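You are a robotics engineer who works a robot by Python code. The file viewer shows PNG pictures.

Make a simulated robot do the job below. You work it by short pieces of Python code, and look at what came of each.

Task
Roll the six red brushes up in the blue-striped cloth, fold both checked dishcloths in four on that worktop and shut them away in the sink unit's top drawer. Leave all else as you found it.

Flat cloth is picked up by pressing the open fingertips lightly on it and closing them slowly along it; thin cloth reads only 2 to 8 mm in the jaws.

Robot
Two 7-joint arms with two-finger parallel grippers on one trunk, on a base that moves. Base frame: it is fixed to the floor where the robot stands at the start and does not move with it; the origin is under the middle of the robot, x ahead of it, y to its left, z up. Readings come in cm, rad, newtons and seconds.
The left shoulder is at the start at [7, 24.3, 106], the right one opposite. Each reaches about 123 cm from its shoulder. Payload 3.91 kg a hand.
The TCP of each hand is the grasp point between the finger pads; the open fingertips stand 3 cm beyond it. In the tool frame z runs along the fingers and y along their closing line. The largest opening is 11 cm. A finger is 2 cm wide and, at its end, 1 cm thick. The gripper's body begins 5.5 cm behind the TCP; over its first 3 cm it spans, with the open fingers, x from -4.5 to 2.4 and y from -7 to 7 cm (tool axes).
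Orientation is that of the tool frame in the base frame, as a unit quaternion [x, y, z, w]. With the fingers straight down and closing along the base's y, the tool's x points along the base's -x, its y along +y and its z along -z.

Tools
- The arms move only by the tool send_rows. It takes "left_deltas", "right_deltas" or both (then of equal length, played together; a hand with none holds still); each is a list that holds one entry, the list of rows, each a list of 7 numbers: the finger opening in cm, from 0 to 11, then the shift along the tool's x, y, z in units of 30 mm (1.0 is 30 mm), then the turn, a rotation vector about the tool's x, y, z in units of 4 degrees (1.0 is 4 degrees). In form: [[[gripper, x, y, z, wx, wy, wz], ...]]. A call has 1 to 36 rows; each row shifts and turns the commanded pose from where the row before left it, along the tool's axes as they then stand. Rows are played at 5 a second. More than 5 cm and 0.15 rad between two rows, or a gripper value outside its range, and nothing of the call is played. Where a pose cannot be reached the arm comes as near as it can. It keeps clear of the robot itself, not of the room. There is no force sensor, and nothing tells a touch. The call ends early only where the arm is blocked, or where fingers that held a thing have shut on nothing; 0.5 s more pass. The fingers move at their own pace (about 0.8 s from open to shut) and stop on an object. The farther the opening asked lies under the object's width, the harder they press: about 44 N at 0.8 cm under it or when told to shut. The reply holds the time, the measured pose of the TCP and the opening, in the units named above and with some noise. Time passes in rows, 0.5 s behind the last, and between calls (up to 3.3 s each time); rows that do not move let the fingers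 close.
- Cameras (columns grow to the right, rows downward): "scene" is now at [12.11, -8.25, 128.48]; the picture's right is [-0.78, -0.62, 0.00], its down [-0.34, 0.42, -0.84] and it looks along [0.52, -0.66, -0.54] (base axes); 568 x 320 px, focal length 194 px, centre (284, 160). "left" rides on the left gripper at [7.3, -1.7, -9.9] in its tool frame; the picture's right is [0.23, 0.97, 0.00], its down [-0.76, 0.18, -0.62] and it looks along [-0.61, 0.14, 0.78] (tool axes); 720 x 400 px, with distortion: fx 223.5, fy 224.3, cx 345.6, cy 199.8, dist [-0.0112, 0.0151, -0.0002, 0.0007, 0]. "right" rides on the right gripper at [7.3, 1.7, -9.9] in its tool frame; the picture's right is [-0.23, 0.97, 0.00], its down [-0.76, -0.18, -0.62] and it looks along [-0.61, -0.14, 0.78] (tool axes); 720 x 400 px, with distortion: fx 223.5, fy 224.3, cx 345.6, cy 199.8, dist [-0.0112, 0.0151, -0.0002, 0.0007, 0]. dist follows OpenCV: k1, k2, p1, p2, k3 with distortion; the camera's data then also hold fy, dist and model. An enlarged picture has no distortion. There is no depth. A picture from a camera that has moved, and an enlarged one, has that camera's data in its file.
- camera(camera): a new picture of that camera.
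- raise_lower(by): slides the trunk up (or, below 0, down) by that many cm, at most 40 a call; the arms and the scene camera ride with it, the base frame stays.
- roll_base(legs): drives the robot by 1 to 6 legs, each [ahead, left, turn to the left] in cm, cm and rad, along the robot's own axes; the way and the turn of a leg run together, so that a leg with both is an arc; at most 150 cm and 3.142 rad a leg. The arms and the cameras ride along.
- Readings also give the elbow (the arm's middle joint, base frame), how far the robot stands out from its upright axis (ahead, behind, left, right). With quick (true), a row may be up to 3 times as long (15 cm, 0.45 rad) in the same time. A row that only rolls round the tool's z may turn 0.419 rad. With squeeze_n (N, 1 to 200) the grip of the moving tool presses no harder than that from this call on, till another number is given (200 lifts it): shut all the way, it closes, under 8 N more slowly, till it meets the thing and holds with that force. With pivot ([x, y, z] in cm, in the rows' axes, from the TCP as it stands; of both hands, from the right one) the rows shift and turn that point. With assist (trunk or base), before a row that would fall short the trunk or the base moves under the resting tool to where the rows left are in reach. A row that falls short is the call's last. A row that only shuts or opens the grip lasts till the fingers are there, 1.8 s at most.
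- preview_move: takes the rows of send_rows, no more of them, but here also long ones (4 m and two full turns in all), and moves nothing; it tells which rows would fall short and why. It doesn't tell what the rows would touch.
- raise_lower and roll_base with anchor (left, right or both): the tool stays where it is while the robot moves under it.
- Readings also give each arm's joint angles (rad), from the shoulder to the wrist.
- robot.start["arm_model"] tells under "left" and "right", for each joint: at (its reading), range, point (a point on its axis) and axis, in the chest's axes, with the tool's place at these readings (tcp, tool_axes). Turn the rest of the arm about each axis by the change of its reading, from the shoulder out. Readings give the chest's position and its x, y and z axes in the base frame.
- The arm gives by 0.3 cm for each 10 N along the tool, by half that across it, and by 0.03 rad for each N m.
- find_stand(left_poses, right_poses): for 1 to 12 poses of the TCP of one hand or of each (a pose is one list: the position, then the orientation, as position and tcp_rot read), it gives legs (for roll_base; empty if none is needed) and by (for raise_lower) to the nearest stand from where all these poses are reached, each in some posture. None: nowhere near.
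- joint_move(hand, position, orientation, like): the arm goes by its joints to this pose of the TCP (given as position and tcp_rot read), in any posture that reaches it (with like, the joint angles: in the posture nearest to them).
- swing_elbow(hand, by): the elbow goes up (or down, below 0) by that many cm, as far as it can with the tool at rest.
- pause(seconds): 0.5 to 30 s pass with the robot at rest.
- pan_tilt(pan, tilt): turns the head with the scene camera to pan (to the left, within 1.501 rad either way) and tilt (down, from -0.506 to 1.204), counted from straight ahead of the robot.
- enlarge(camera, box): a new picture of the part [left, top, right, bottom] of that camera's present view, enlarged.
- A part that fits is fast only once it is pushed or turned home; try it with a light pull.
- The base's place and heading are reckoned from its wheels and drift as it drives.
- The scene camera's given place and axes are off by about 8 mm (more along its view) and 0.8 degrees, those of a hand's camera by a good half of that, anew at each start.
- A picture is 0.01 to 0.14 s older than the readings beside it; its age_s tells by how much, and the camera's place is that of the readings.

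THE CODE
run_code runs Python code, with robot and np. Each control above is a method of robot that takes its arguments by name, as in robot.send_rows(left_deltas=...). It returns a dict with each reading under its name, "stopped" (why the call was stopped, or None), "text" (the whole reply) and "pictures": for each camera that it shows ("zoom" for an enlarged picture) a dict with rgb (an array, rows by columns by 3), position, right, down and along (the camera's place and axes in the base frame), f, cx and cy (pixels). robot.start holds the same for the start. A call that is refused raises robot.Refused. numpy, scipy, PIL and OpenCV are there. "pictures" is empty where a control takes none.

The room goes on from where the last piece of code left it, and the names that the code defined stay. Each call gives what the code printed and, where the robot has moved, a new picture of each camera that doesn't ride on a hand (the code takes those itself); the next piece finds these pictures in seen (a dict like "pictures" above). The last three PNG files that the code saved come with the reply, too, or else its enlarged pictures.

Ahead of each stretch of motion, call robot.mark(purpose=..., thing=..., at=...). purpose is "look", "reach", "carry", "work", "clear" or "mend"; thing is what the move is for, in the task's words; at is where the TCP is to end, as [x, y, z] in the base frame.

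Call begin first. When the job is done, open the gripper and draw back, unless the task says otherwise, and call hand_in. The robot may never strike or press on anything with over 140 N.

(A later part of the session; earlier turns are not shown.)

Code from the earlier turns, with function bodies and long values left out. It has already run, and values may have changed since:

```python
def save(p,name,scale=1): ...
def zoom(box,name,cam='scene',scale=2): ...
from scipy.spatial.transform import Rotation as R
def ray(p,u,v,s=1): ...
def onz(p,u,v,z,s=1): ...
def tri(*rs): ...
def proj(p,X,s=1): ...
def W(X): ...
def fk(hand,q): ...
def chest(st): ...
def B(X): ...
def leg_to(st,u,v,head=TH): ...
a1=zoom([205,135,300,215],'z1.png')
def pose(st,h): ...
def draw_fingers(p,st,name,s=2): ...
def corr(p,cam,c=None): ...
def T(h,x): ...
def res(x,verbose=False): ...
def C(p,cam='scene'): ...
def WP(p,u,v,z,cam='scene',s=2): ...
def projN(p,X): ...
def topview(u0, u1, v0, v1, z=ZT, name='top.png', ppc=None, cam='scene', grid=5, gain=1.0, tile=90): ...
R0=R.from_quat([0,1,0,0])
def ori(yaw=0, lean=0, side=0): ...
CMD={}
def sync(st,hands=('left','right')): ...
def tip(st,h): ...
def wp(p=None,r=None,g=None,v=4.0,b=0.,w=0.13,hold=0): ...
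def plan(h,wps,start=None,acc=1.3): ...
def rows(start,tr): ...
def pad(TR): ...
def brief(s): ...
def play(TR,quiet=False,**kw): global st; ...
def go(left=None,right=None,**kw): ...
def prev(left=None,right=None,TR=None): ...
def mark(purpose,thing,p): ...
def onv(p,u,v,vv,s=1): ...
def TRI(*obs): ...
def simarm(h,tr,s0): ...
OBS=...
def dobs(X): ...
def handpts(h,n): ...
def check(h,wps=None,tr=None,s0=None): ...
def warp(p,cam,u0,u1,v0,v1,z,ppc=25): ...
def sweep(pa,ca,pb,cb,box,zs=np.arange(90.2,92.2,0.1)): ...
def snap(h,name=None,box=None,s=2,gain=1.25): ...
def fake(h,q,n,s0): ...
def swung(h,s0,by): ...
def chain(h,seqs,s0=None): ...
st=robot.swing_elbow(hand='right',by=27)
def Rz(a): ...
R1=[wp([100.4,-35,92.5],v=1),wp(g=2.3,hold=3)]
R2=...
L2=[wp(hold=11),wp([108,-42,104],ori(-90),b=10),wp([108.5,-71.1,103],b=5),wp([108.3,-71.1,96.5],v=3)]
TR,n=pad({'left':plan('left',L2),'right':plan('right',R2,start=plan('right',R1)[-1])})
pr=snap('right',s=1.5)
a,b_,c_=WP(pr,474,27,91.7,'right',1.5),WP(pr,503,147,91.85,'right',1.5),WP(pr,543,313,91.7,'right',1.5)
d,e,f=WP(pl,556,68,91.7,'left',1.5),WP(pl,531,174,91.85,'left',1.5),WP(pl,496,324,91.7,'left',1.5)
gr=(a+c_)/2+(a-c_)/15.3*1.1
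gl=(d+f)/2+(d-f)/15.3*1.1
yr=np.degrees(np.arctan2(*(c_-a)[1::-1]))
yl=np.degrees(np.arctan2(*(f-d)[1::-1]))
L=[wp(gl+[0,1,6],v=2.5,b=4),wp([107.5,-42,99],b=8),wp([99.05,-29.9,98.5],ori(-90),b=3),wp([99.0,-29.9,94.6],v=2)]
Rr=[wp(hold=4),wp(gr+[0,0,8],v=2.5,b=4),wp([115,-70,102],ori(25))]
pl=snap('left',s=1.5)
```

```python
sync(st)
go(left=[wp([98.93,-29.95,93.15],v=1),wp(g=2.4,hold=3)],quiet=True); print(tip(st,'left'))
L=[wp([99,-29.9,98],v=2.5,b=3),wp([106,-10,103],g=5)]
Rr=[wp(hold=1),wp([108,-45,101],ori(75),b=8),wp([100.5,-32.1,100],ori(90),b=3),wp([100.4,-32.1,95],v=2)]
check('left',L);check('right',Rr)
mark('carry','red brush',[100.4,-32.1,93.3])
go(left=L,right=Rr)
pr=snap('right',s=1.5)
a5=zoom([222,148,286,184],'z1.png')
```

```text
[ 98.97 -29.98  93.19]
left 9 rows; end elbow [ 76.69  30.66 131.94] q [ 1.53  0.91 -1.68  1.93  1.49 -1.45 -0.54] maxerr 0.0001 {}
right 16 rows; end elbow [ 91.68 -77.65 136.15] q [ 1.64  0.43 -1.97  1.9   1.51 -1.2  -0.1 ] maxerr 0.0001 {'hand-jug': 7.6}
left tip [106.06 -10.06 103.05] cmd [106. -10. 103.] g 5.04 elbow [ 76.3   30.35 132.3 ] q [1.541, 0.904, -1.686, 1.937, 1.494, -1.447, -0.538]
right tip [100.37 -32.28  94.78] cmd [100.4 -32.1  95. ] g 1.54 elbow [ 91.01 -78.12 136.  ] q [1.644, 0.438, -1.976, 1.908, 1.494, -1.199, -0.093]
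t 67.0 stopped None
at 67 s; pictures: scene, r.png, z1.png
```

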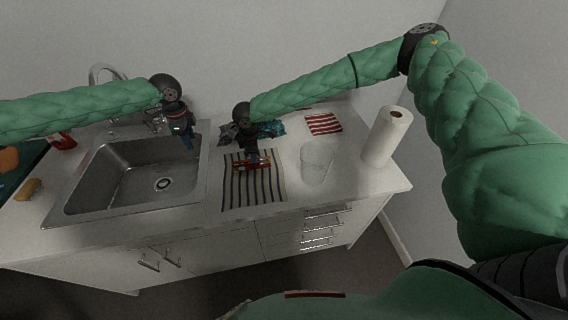

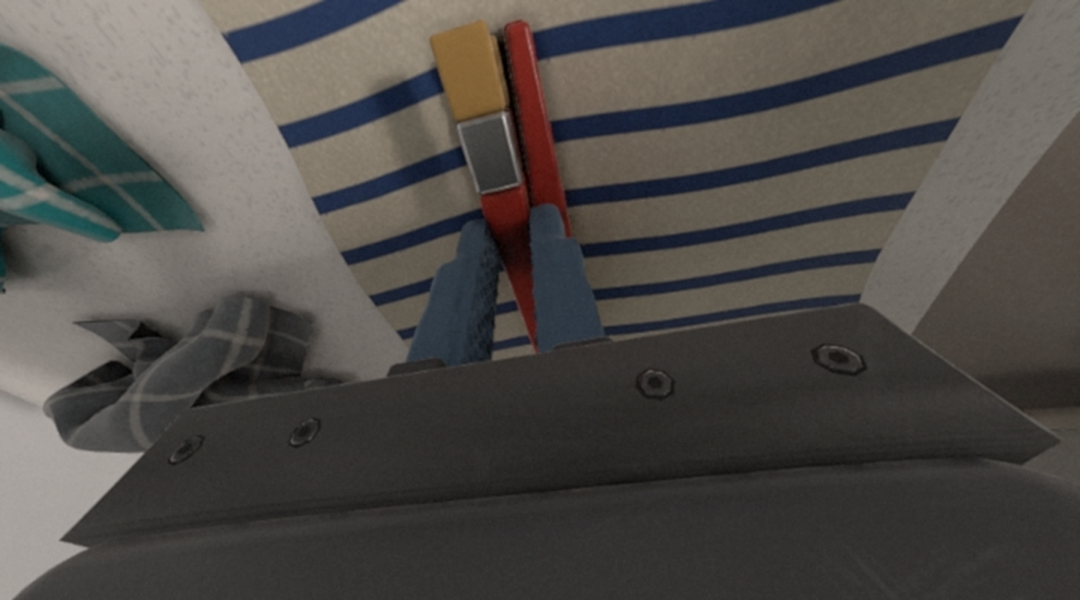

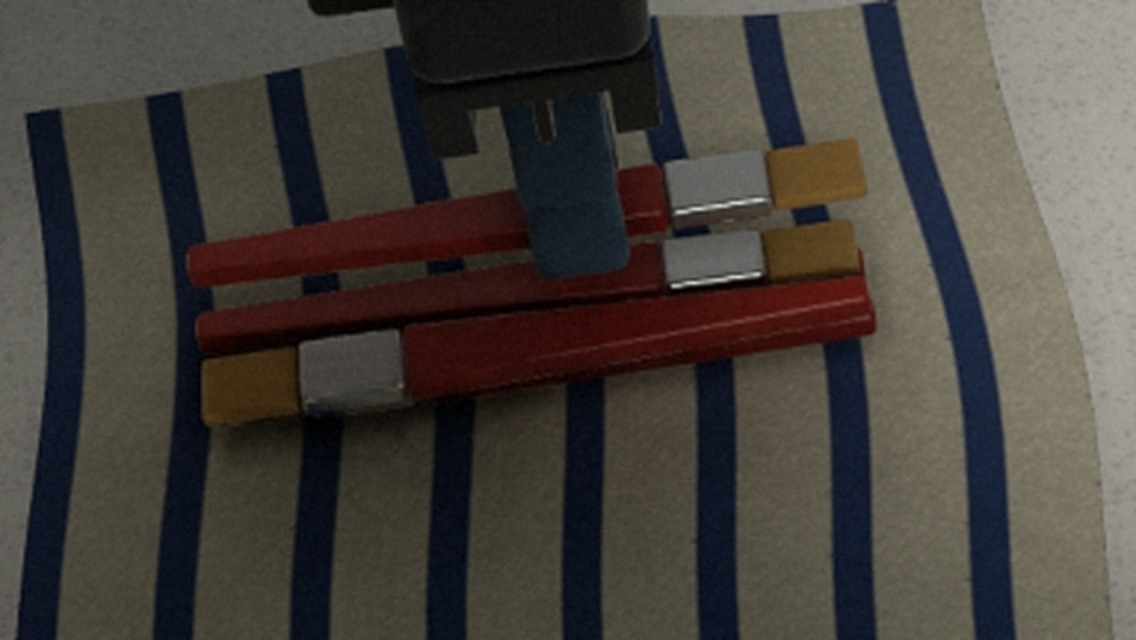

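```python
sync(st)
go(right=[wp([100.35,-32.15,93.35],v=1),wp(g=2.3,hold=3)],quiet=True); print(tip(st,'right'))
Rr=[wp([100.4,-32.2,99],v=2.5,b=3),wp([112,-44,102.5],g=2.5,b=8),wp([133.5,-57.6,101],ori(88.8,6),b=4),wp([135.3,-57.8,96],v=3)]
check('right',Rr)
mark('reach','red brush',[136,-57.8,91.4])
go(right=Rr)
pr=snap('right',s=1.5)
a5=zoom([222,148,286,184],'z1.png')
```

```text
[100.34 -32.18  93.32]
right 16 rows; end elbow [ 90.35 -80.42 132.84] q [ 1.58  0.5  -1.92  1.1   1.68 -1.18 -0.95] maxerr 0.0001 {'hand-jug': 7.5, 'hand-wall': 2.2, 'arm-wall': 5.1}
left tip [106.02 -10.12 103.08] cmd [106.06 -10.06 103.05] g 5.04 elbow [ 76.16  30.4  132.  ] q [1.546, 0.908, -1.682, 1.943, 1.499, -1.452, -0.536]
right tip [135.28 -57.89  95.89] cmd [135.3 -57.8  96. ] g 2.33 elbow [ 89.66 -81.39 132.7 ] q [1.585, 0.504, -1.911, 1.11, 1.67, -1.182, -0.946]
t 72.1 stopped None
at 72 s; pictures: scene, r.png, z1.png
```

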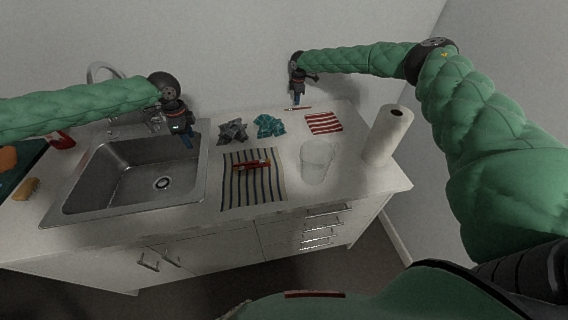

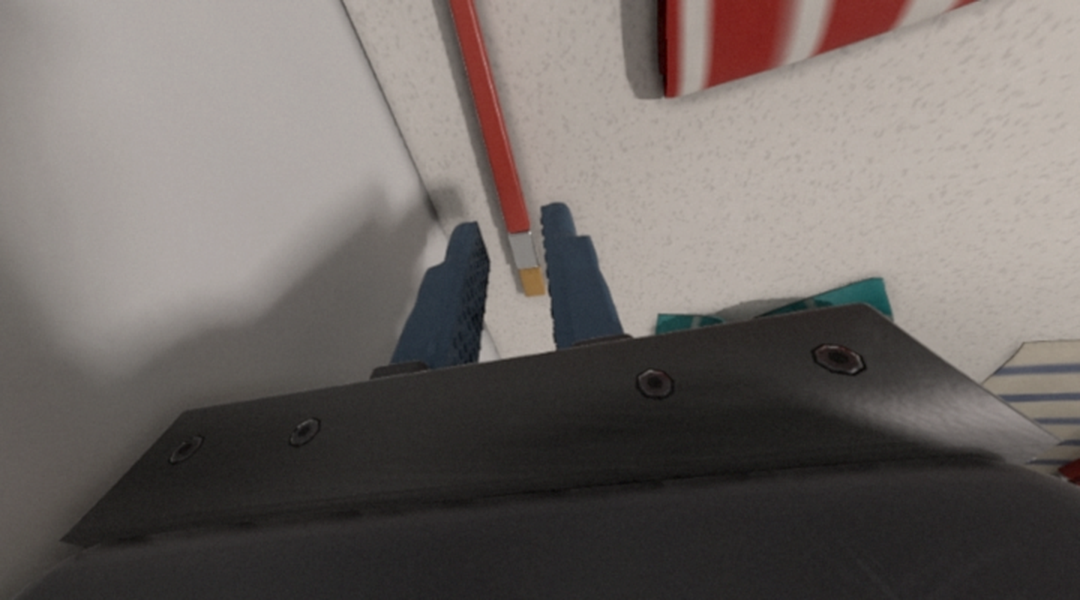

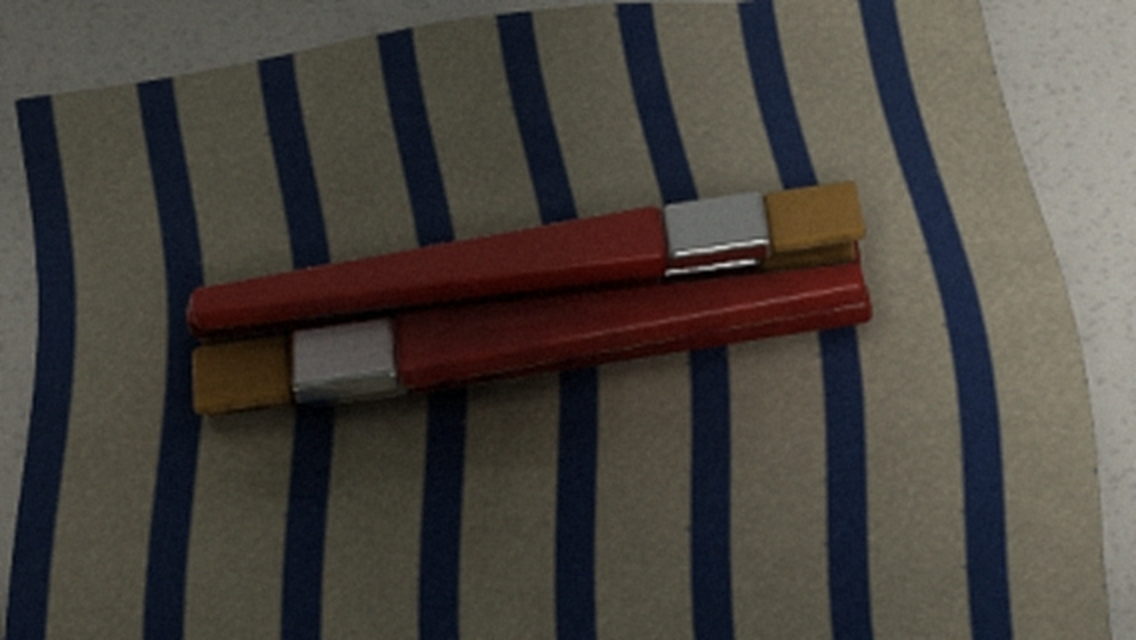

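```python
a,b_,c_=WP(pr,535,294,91.7,'right',1.5),WP(pr,519,232,91.85,'right',1.5),WP(pr,461,0,91.8,'right',1.5);print(a,b_,c_)
sync(st)
g=b_+(c_-b_)/np.linalg.norm(c_-b_)*1.95; g[2]=91.4; print(g)
go(right=[wp(g,ori(88.8,5),2.7,v=1.8),wp(g=0)])
Rr=[wp(g+[-1.2,0,7],v=2.5,b=4),wp([112,-43,102],ori(90,2),b=8),wp([99.5,-29.9,100],ori(90,0),b=3),wp([99.0,-29.9,95.3],v=2)]
check('right',Rr)
mark('carry','red brush',[99,-29.9,94.1])
go(right=Rr)
pr=snap('right',s=1.5)
a5=zoom([222,148,286,184],'z1.png')
```

```text
[136.13 -51.61  91.7 ] [136.02 -55.96  91.85] [135.81 -65.3   91.8 ]
[135.97 -57.91  91.4 ]
left tip [106.   -10.15 103.09] cmd [106.02 -10.12 103.08] g 5.04 elbow [ 76.33  30.26 132.3 ] q [1.534, 0.904, -1.684, 1.934, 1.491, -1.445, -0.539]
right tip [135.82 -57.88  91.6 ] cmd [135.97 -57.91  91.4 ] g 1.21 elbow [ 90.13 -79.9  130.1 ] q [1.513, 0.475, -1.897, 1.038, 1.648, -1.138, -0.979]
t 74.1 stopped None
right 18 rows; end elbow [ 92.01 -76.01 135.96] q [ 1.63  0.41 -1.95  1.91  1.5  -1.21 -0.06] maxerr 0.0001 {'hand-wall': 1.6, 'arm-roll': 6.4, 'arm-wall': 4.2}
left tip [106.03 -10.04 103.  ] cmd [106.02 -10.12 103.08] g 5.04 elbow [ 76.33  30.26 132.6 ] q [1.529, 0.902, -1.688, 1.936, 1.484, -1.44, -0.536]
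right tip [ 99.02 -29.7   95.28] cmd [ 99.  -29.9  95.3] g 1.21 elbow [ 91.74 -75.98 136.4 ] q [1.635, 0.396, -1.97, 1.909, 1.492, -1.201, -0.045]
t 78.2 stopped None
at 78 s; pictures: scene, r.png, z1.png
```

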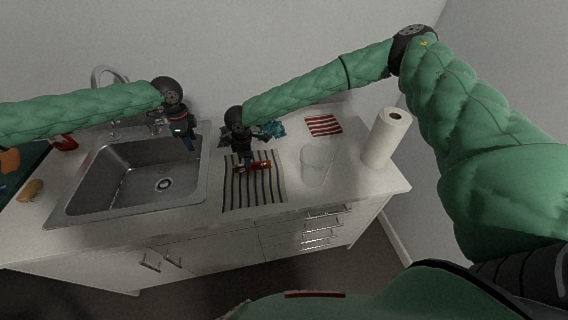

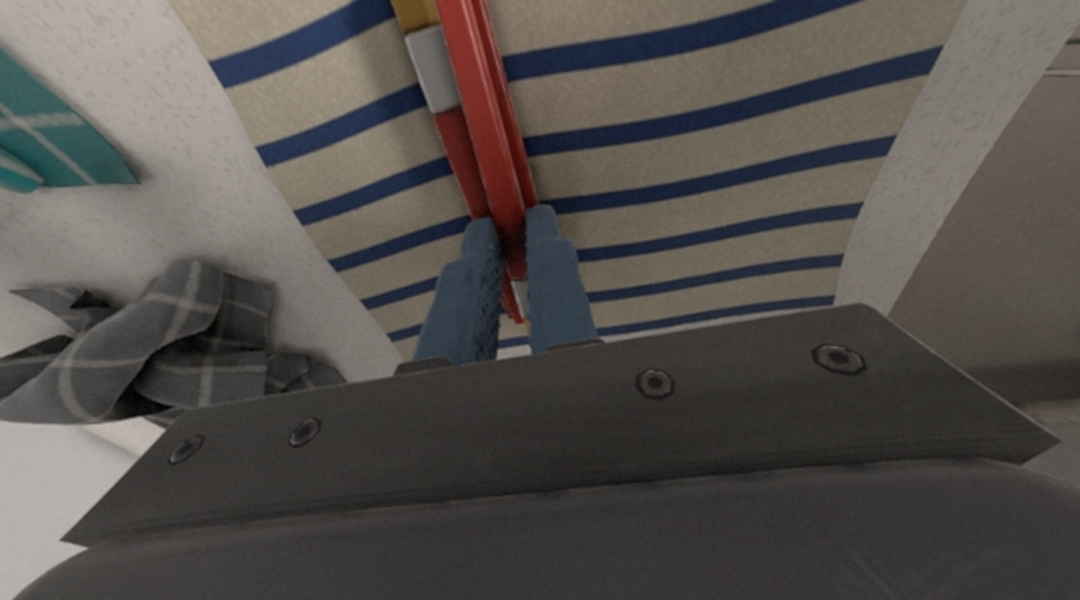

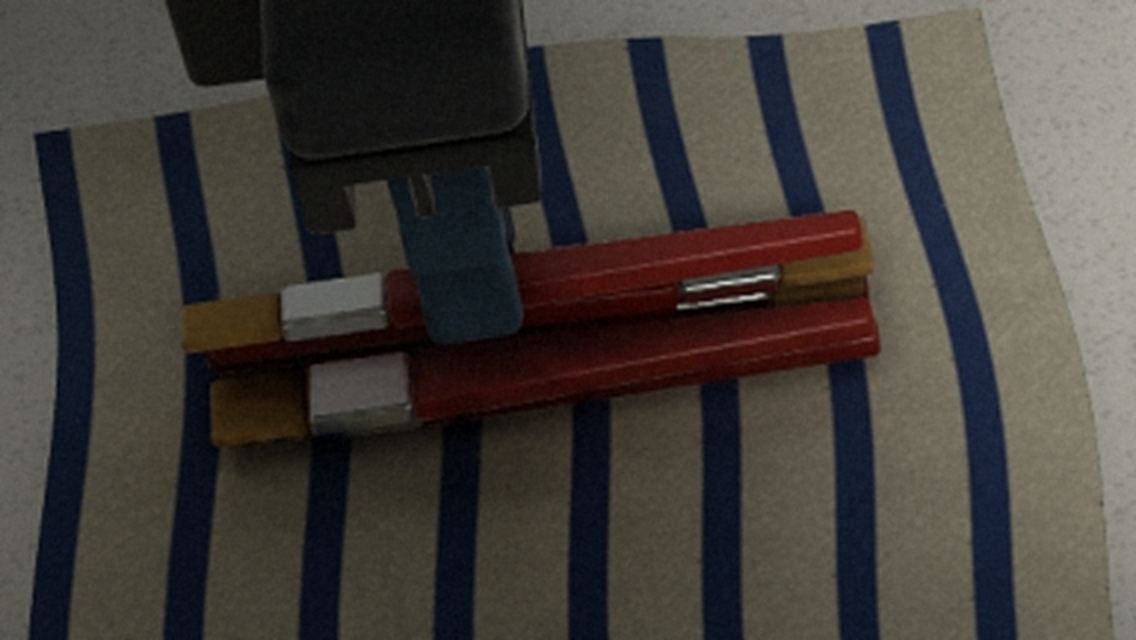

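```python
sync(st)
go(right=[wp([98.93,-29.9,94.05],v=1),wp(g=2.1,hold=3)],quiet=True); print(tip(st,'right'))
Rr=[wp([99,-30,97.5],v=2.5,b=2),wp([107.5,-37.5,97],ori(90,0,3),g=3.4,b=2),wp([108.4,-37.8,93],v=2)]
L=[wp(hold=3),wp([108,-22,98],ori(-90,0,3),g=3.4,b=3),wp([108.5,-23,93],v=2)]
check('left',L);check('right',Rr); prev(left=L,right=Rr)
mark('reach','blue-striped cloth',[108.4,-37.8,91])
go(left=L,right=Rr)
pr=snap('right',s=1.5);pl=snap('left',s=1.5)
a5=zoom([215,135,295,180],'z1.png')
```

```text
[ 98.99 -29.96  94.1 ]
left 11 rows; end elbow [ 84.64  21.44 126.32] q [ 1.41  0.67 -1.72  1.79  1.41 -1.32 -0.43] maxerr 0.0001 {}
right 8 rows; end elbow [ 90.98 -78.97 135.56] q [ 1.62  0.47 -2.    1.74  1.53 -1.21 -0.29] maxerr 0.0001 {}
11 rows; every row is in reach
left tip [108.46 -23.09  93.03] cmd [108.5 -23.   93. ] g 3.52 elbow [ 83.98  20.99 126.8 ] q [1.408, 0.674, -1.716, 1.801, 1.396, -1.311, -0.424]
right tip [108.46 -37.9   92.98] cmd [108.4 -37.8  93. ] g 3.41 elbow [ 90.36 -79.69 135.7 ] q [1.623, 0.468, -2.0, 1.745, 1.522, -1.208, -0.281]
t 82.3 stopped None
at 82 s; pictures: scene, r.png, l.png, z1.png
```

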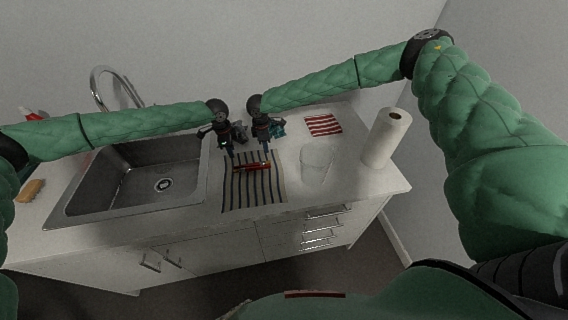

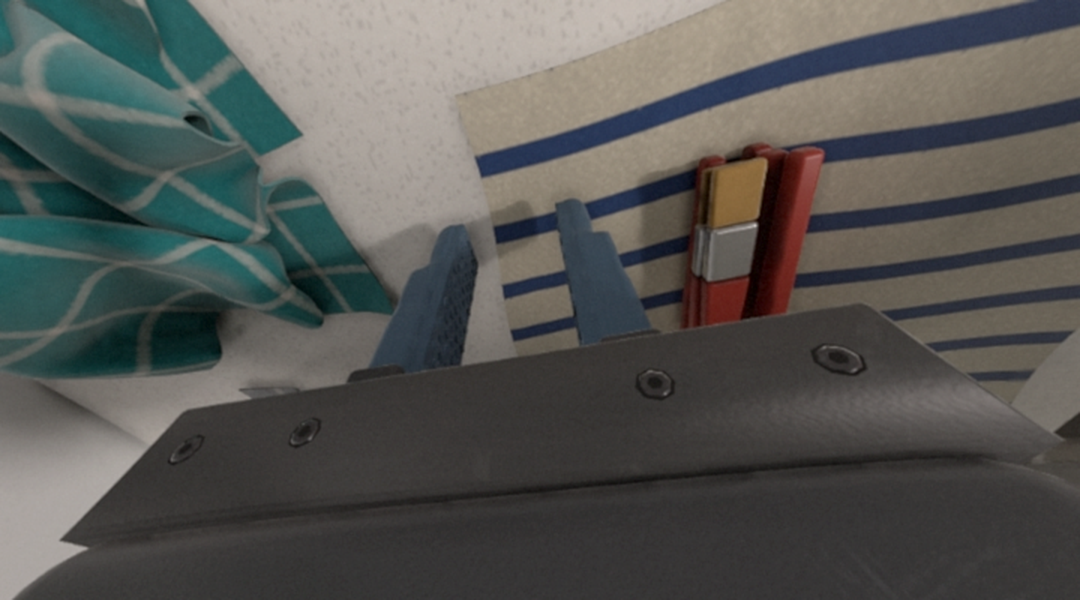

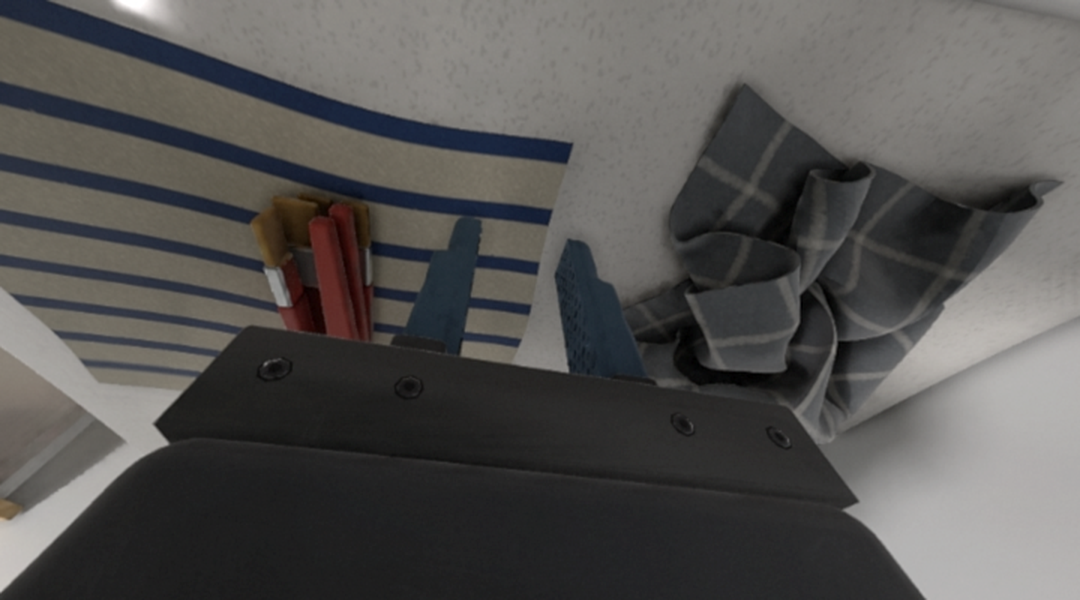

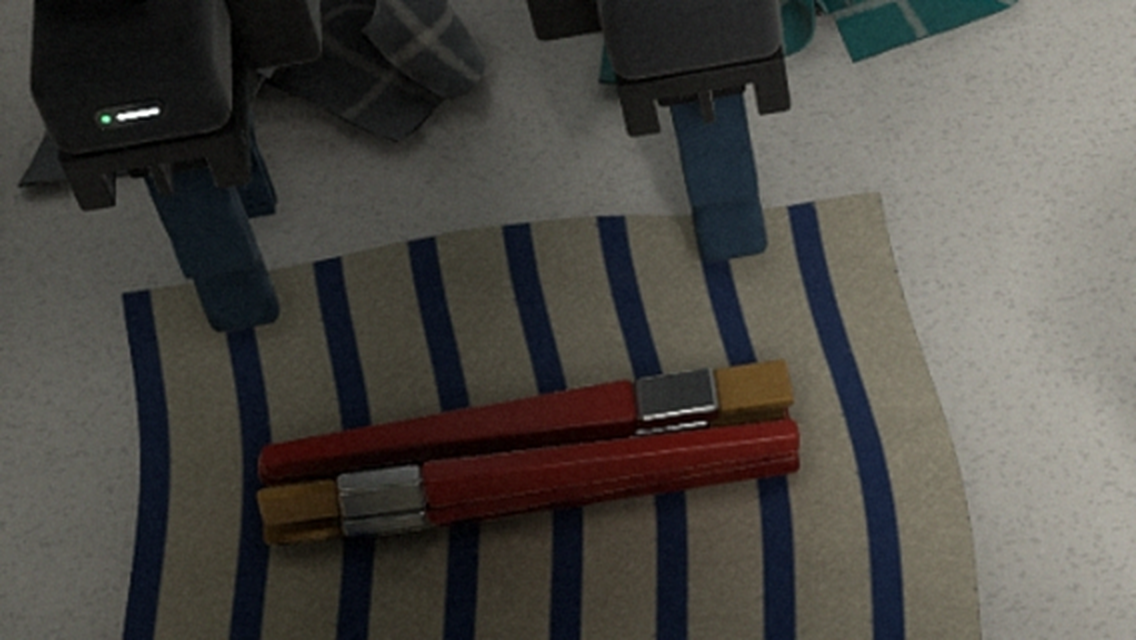

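```python
def closing(h,d,g0=None,step=0.4,end=0.0,hold=3,start=None,dz=0.0):
    # close slowly; the hand shifts by d (unit vector) times half the closing, so one finger stays where it is
    c=dict(start or CMD[h]); g0=g0 or c['g']; tr=[]; d=np.array(d,float); p0=c['p'].copy()
    n=int(np.ceil((g0-1.25)/step-1e-6)); gs=list(np.linspace(g0,1.25,n+1)[1:]) if n>0 else []
    for g in gs: tr.append(dict(p=p0+d*(g0-g)/2,r=c['r'],g=float(g)))
    gl=min(g0,1.25)
    for k in range(hold): tr.append(dict(p=p0+d*(g0-gl+(gl-0.2)*min(1,(k+1)/1.5))/2+[0,0,dz*min(1,(k+1)/2)],r=c['r'],g=end))
    return tr
print(WP(pr,494,226,91.03,'right',1.5),WP(pl,548,225,91.03,'left',1.5))
sync(st)
mark('work','blue-striped cloth',[106.9,-37.8,90.9])
go(left=[wp([108.45,-23,90.85],ori(-90),v=0.8),wp(hold=1)],right=[wp([108.4,-37.8,90.85],ori(90),v=0.8),wp(hold=1)])
```

```text
[109.52 -37.69  91.03] [109.65 -22.8   91.03]
left tip [108.46 -23.09  91.15] cmd [108.45 -23.    90.85] g 3.52 elbow [ 84.61  19.73 126.2 ] q [1.398, 0.646, -1.737, 1.773, 1.372, -1.335, -0.415]
right tip [108.46 -37.75  91.2 ] cmd [108.4  -37.8   90.85] g 3.41 elbow [ 90.13 -80.44 133.9 ] q [1.587, 0.482, -1.988, 1.735, 1.506, -1.161, -0.3]
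t 83.3 stopped None
at 83 s; pictures: scene
```

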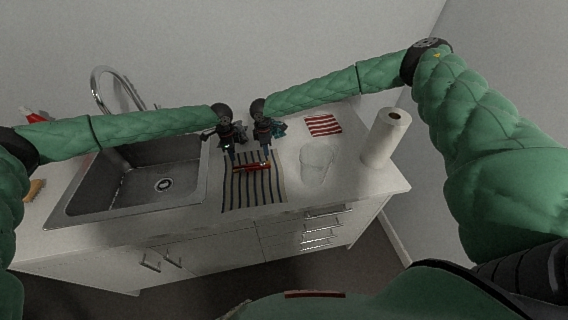

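```python
play({'left':closing('left',[-1,0,0],hold=4),'right':closing('right',[-1,0,0],hold=4)})
pr=snap('right',box=[230,40,470,240]);pl=snap('left',box=[230,60,470,260])
a5=zoom([215,135,295,180],'z1.png')
```

```text
left tip [106.95 -23.05  91.16] cmd [106.85 -23.    90.85] g 0.18 elbow [ 84.21  20.43 126.  ] q [1.395, 0.661, -1.737, 1.815, 1.354, -1.335, -0.387]
right tip [106.86 -37.7   91.2 ] cmd [106.8  -37.8   90.85] g 0.2 elbow [ 89.83 -81.   133.9 ] q [1.587, 0.494, -1.988, 1.775, 1.489, -1.159, -0.271]
t 85.9 stopped None
at 86 s; pictures: scene, r.png, l.png, z1.png
```

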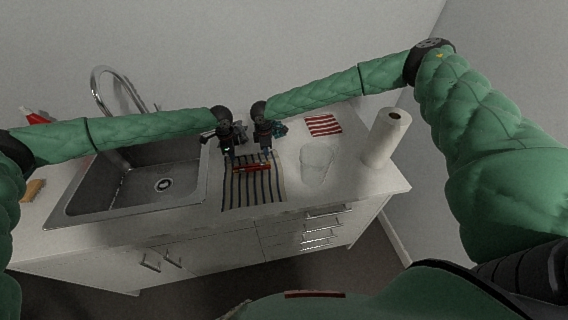

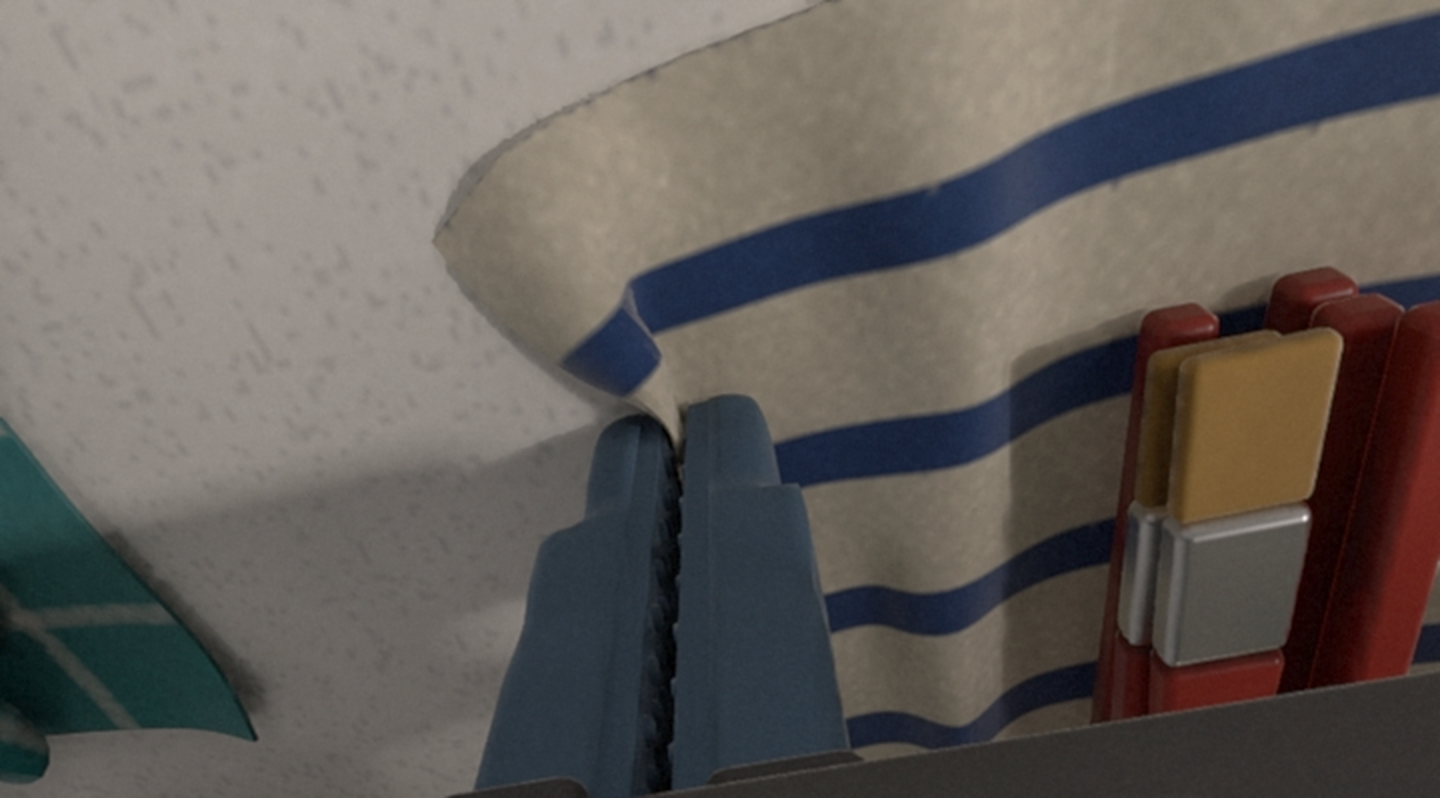

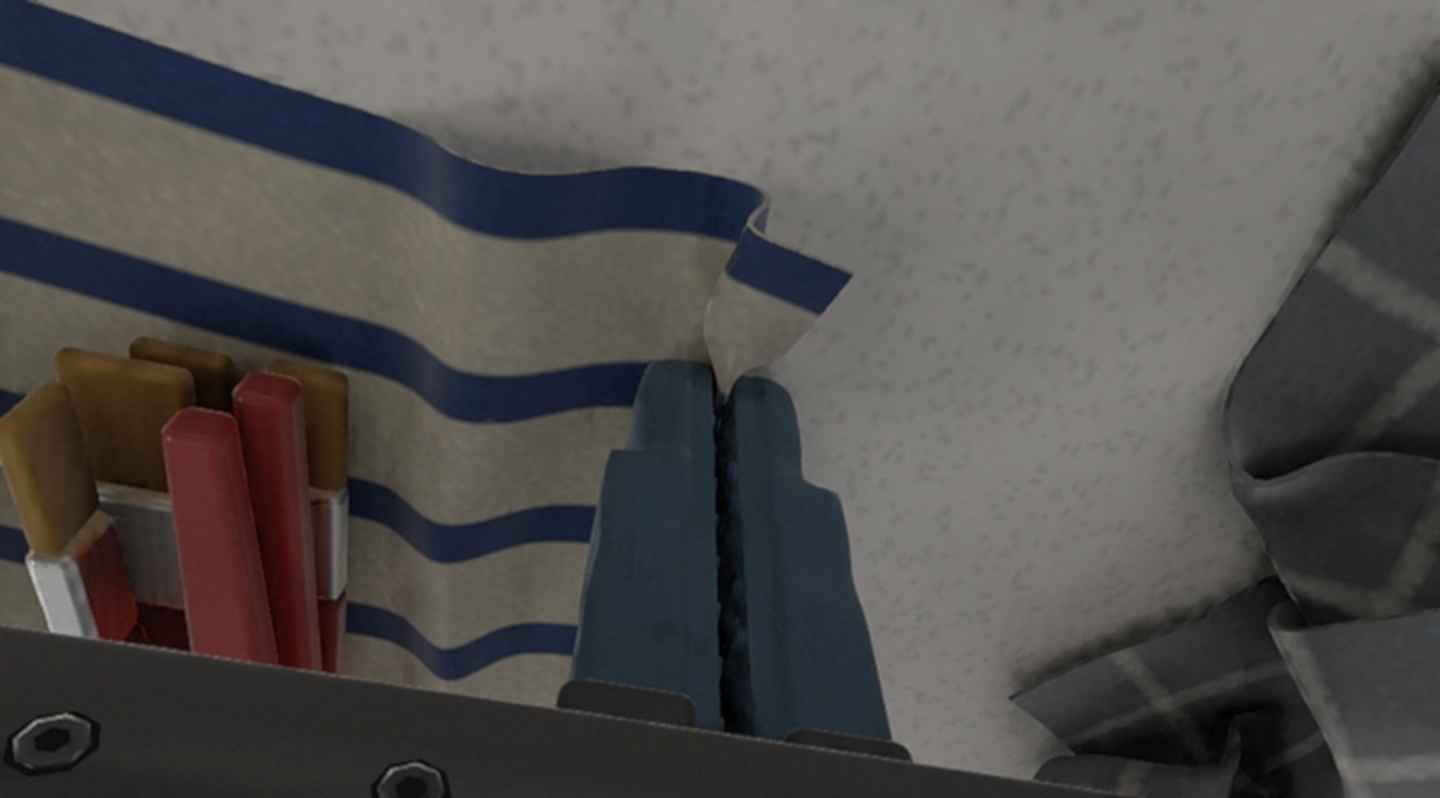

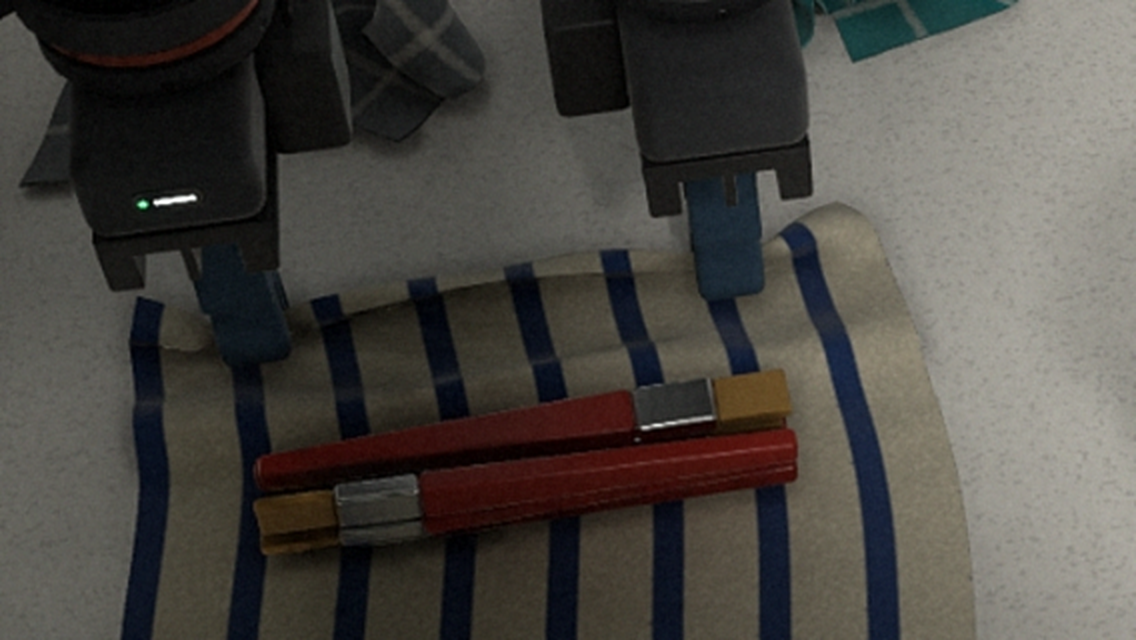

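```python
def ori2(yaw,lean=0,side=0): return R.from_euler('y',-lean,degrees=True)*R.from_euler('x',-side,degrees=True)*R.from_euler('z',yaw,degrees=True)*R0
OBS['spout']=((88.2,-49.0),1.3,105.8)
arc=[(106.4,92.6,0,0),(105.2,95.0,5,2),(103.2,96.6,14,4),(101.0,97.0,24,6),(99.0,96.3,36,8),(97.7,95.1,45,8),(97.3,94.3,50,8)]
L=[wp([u,-23,z],ori2(-90,l,s),v=1.2,w=0.09,b=1) for u,z,l,s in arc]
Rr=[wp([u,-37.8,z],ori2(90,l,s),v=1.2,w=0.09,b=1) for u,z,l,s in arc]
check('left',L);check('right',Rr); prev(left=L,right=Rr)
mark('work','blue-striped cloth',[97.3,-37.8,94.3])
go(left=L,right=Rr)
pr=snap('right',box=[200,20,500,240]);pl=snap('left',box=[200,40,500,260])
a5=zoom([215,135,295,180],'z1.png')
```

```text
left 15 rows; end elbow [ 76.29  28.93 120.47] q [ 1.23  0.85 -1.83  2.33  0.14 -1.3   0.15] maxerr 0.0001 {}
right 15 rows; end elbow [ 92.39 -75.4  134.97] q [ 1.62  0.39 -2.22  2.23  0.47 -1.61  0.62] maxerr 0.0001 {'hand-jug': 1.5, 'hand-spout': 1.2, 'arm-jug': 5.5, 'arm-spout': 5.5}
15 rows; every row is in reach
left tip [ 97.31 -22.98  94.35] cmd [ 97.3 -23.   94.3] g 0.18 elbow [ 75.58  28.43 120.8 ] q [1.216, 0.852, -1.826, 2.323, 0.124, -1.286, 0.15]
right tip [ 97.31 -37.77  94.33] cmd [ 97.3 -37.8  94.3] g 0.18 elbow [ 91.84 -75.94 135.  ] q [1.614, 0.386, -2.227, 2.227, 0.454, -1.602, 0.616]
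t 90.0 stopped None
at 90 s; pictures: scene, r.png, l.png, z1.png
```

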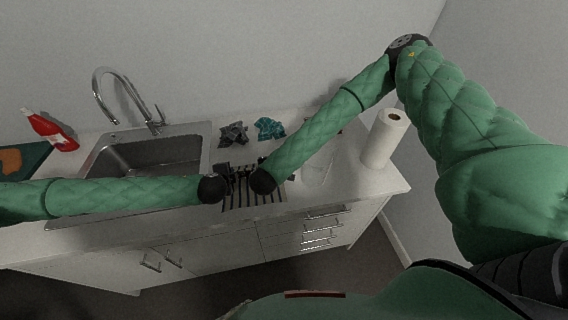

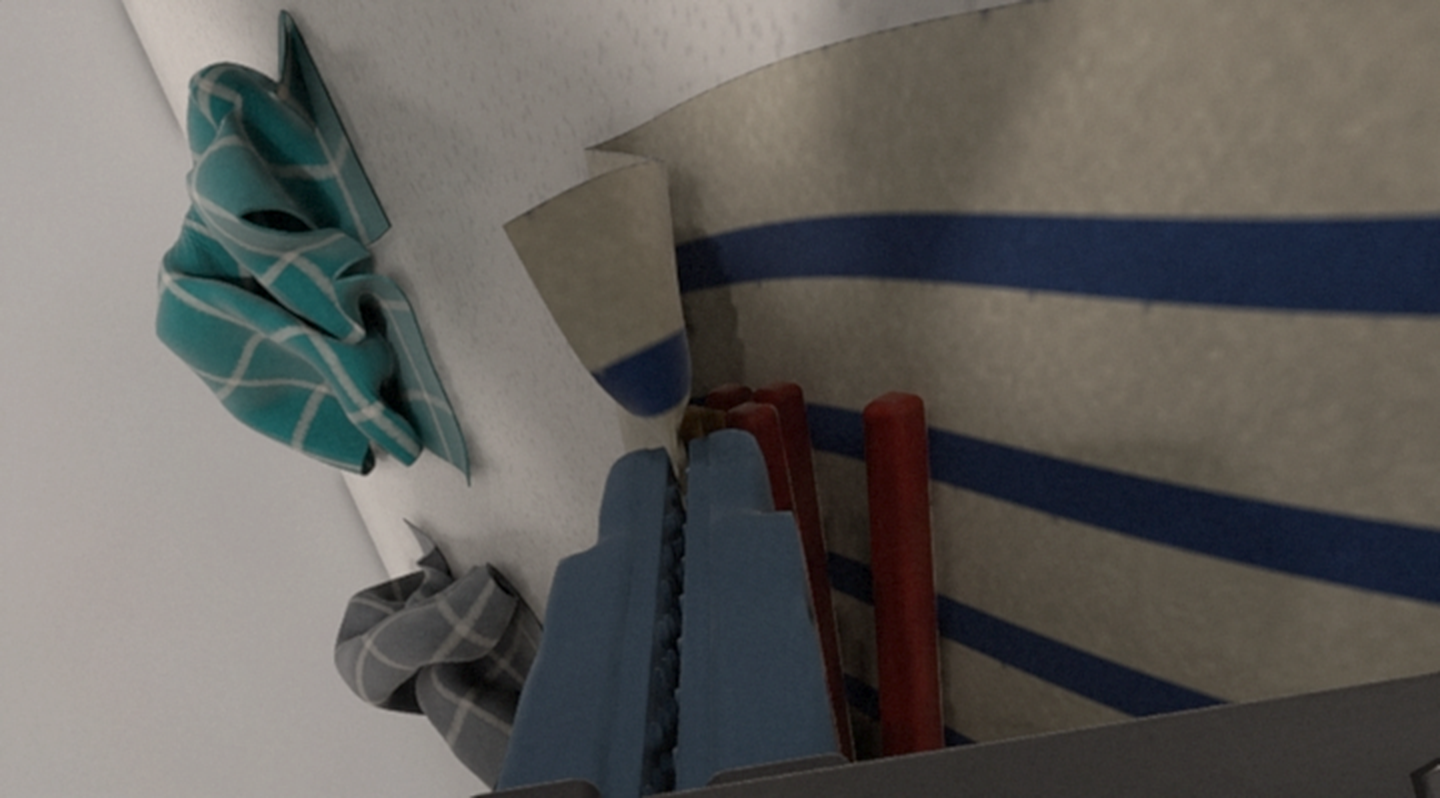

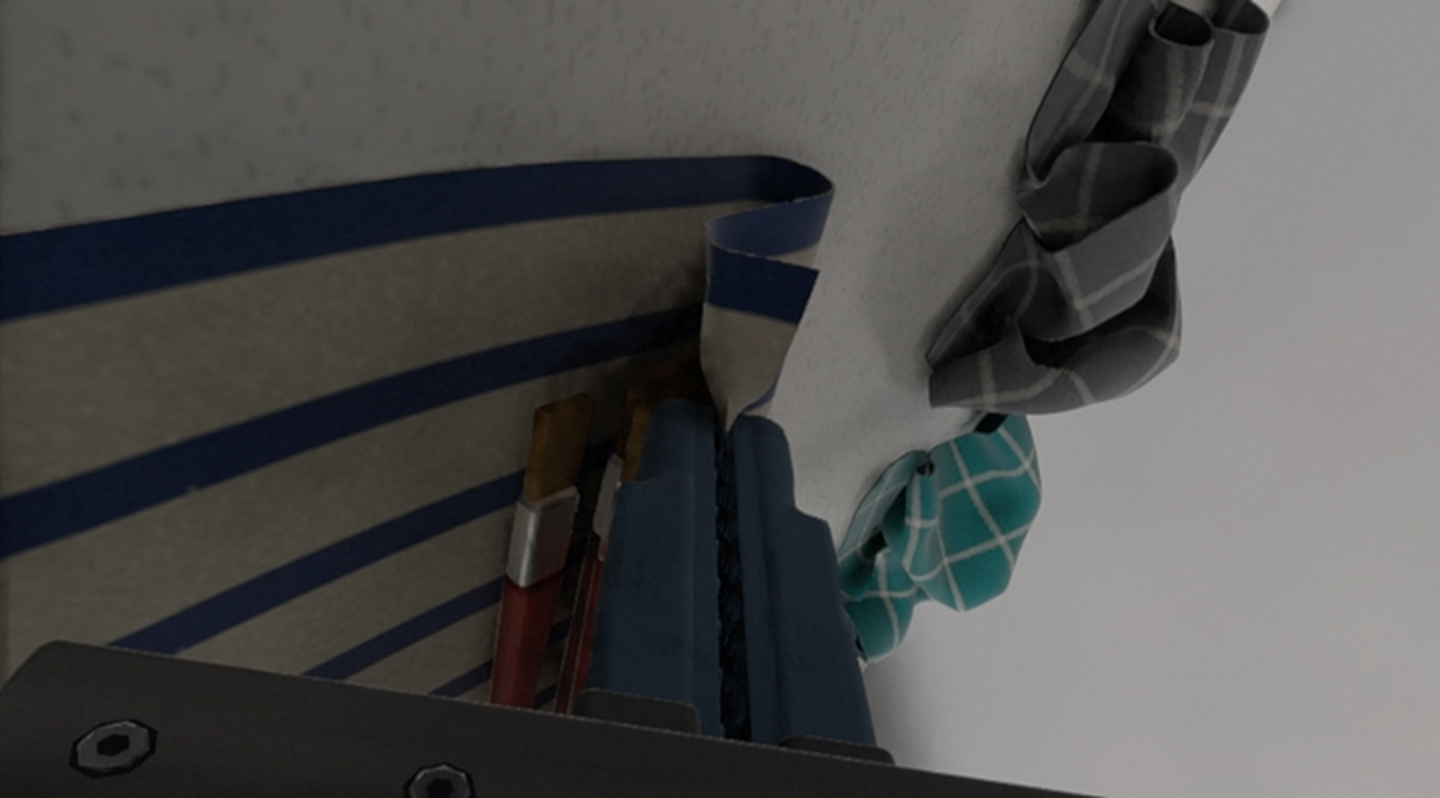

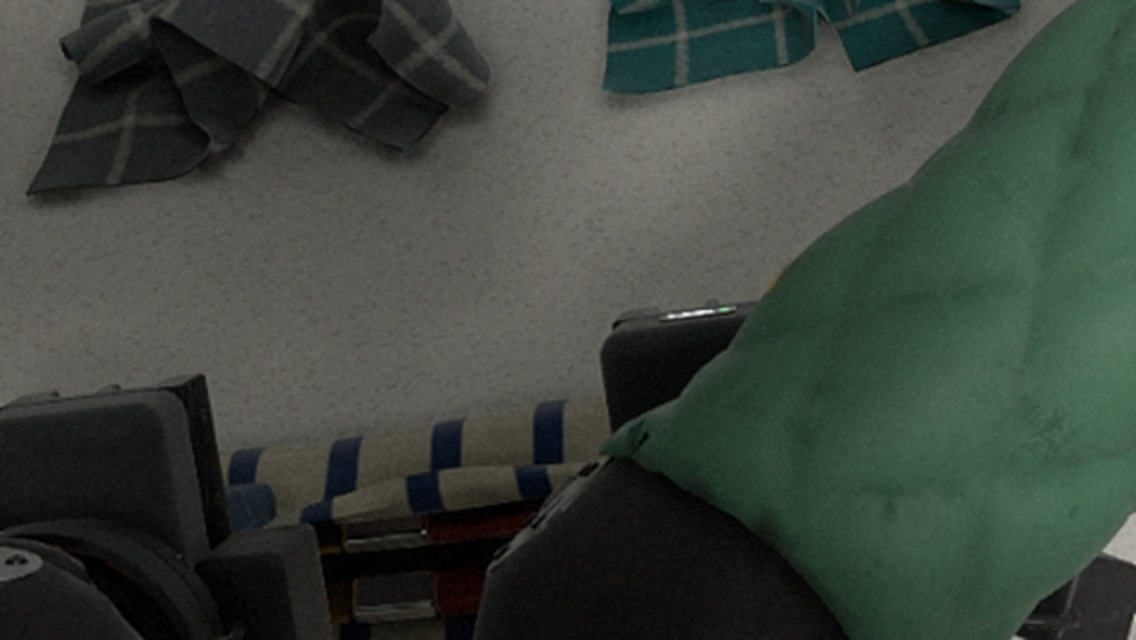

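```python
print('b2 end top',WP(pr,893,400,91.95,'right'),WP(pr,912,740,92.0,'right'),'b4 end',WP(pr,780,388,91.95,'right'),'b6 end',WP(pr,752,410,92.8,'right'))
print('b2 tip',WP(pl,560,402,91.9,'left'),'ferrule',WP(pl,540,545,92.1,'left'))
print(WP(a5,390,595,92.1),WP(a5,385,530,93.0),WP(a5,447,421,93.9),WP(a5,425,512,94.3))
print(TRI(('left',pl,537,586),('scene',a5,434,600)))
```

```text
b2 end top [ 95.   -38.68  91.95] [ 95.37 -32.05  92.  ] b4 end [ 97.49 -38.76  91.95] b6 end [ 97.29 -38.67  92.8 ]
b2 tip [ 95.84 -22.96  91.9 ] ferrule [ 95.58 -26.31  92.1 ]
[ 95.65 -26.64  92.1 ] [ 97.3  -26.71  93.  ] [100.27 -28.78  93.9 ] [ 96.68 -28.03  94.3 ]
(array([ 95.61, -27.81,  91.9 ]), [0.17, 0.17])
at 90 s; pictures: none, as the robot has not moved
```

```python
pr=snap('right',s=1.5);pl=snap('left',s=1.5,gain=1.6)
a6=zoom([210,170,300,222],'z1.png')
```

```text
at 90 s; pictures: r.png, l.png, z1.png
```

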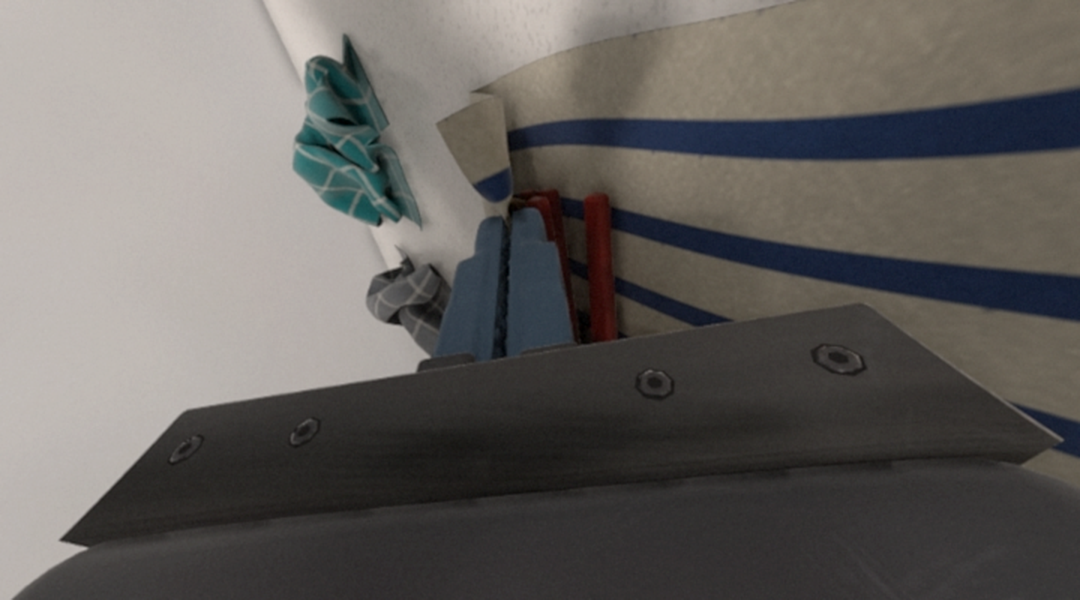

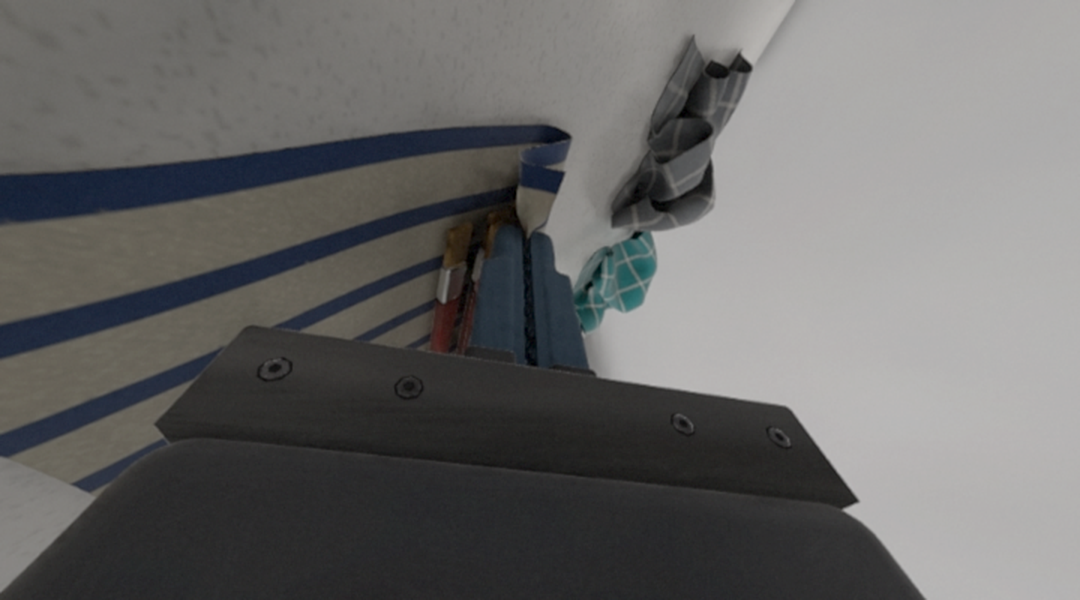

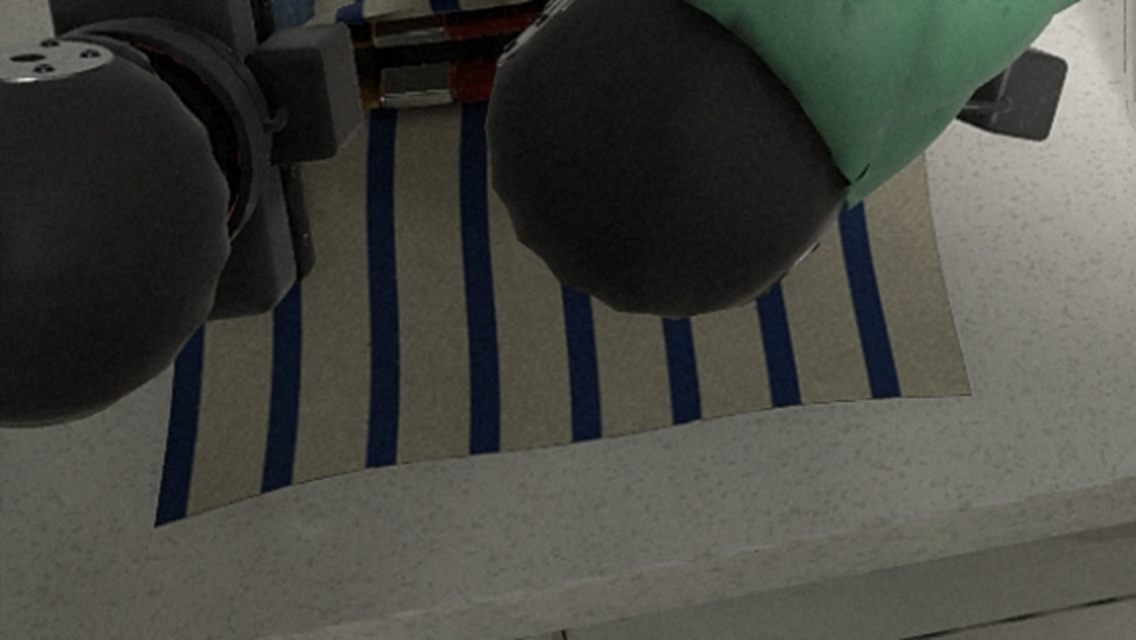

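```python
print(WP(a6,156,526,91.05),WP(a6,971,395,91.05),WP(a1,306,622,91.05),WP(a1,841,532,91.05))
```

```text
[ 81.87 -18.47  91.05] [ 81.69 -42.54  91.05] [ 81.44 -18.58  91.05] [ 81.38 -42.62  91.05]
at 90 s; pictures: none, as the robot has not moved
```

```python
arc=[(95.0,94.2,50,8),(93.2,93.4,50,8),(92.8,92.7,50,8)]
L=[wp([u,-23,z],ori2(-90,l,s),v=0.9,w=0.09,b=1) for u,z,l,s in arc]
Rr=[wp([u,-37.8,z],ori2(90,l,s),v=0.9,w=0.09,b=1) for u,z,l,s in arc]
check('left',L);check('right',Rr)
go(left=L,right=Rr)
pr=snap('right',box=[200,20,500,240]);pl=snap('left',box=[200,40,500,260],gain=1.6)
a5=zoom([215,145,295,190],'z1.png')
```

```text
left 6 rows; end elbow [ 75.09  29.07 118.5 ] q [ 1.17  0.85 -1.86  2.38  0.04 -1.35  0.18] maxerr 0.0001 {}
right 6 rows; end elbow [ 92.56 -74.16 132.57] q [ 1.57  0.36 -2.25  2.28  0.42 -1.68  0.68] maxerr 0.0001 {'hand-jug': 3.0, 'hand-spout': 2.8, 'arm-jug': 5.2, 'arm-spout': 5.5}
left tip [ 92.87 -22.97  92.73] cmd [ 92.8 -23.   92.7] g 0.18 elbow [ 74.26  28.74 118.7 ] q [1.152, 0.86, -1.845, 2.377, 0.04, -1.344, 0.173]
right tip [ 92.85 -37.78  92.69] cmd [ 92.8 -37.8  92.7] g 0.18 elbow [ 92.08 -74.97 132.  ] q [1.557, 0.367, -2.241, 2.276, 0.41, -1.693, 0.67]
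t 91.7 stopped None
at 92 s; pictures: scene, r.png, l.png, z1.png
```

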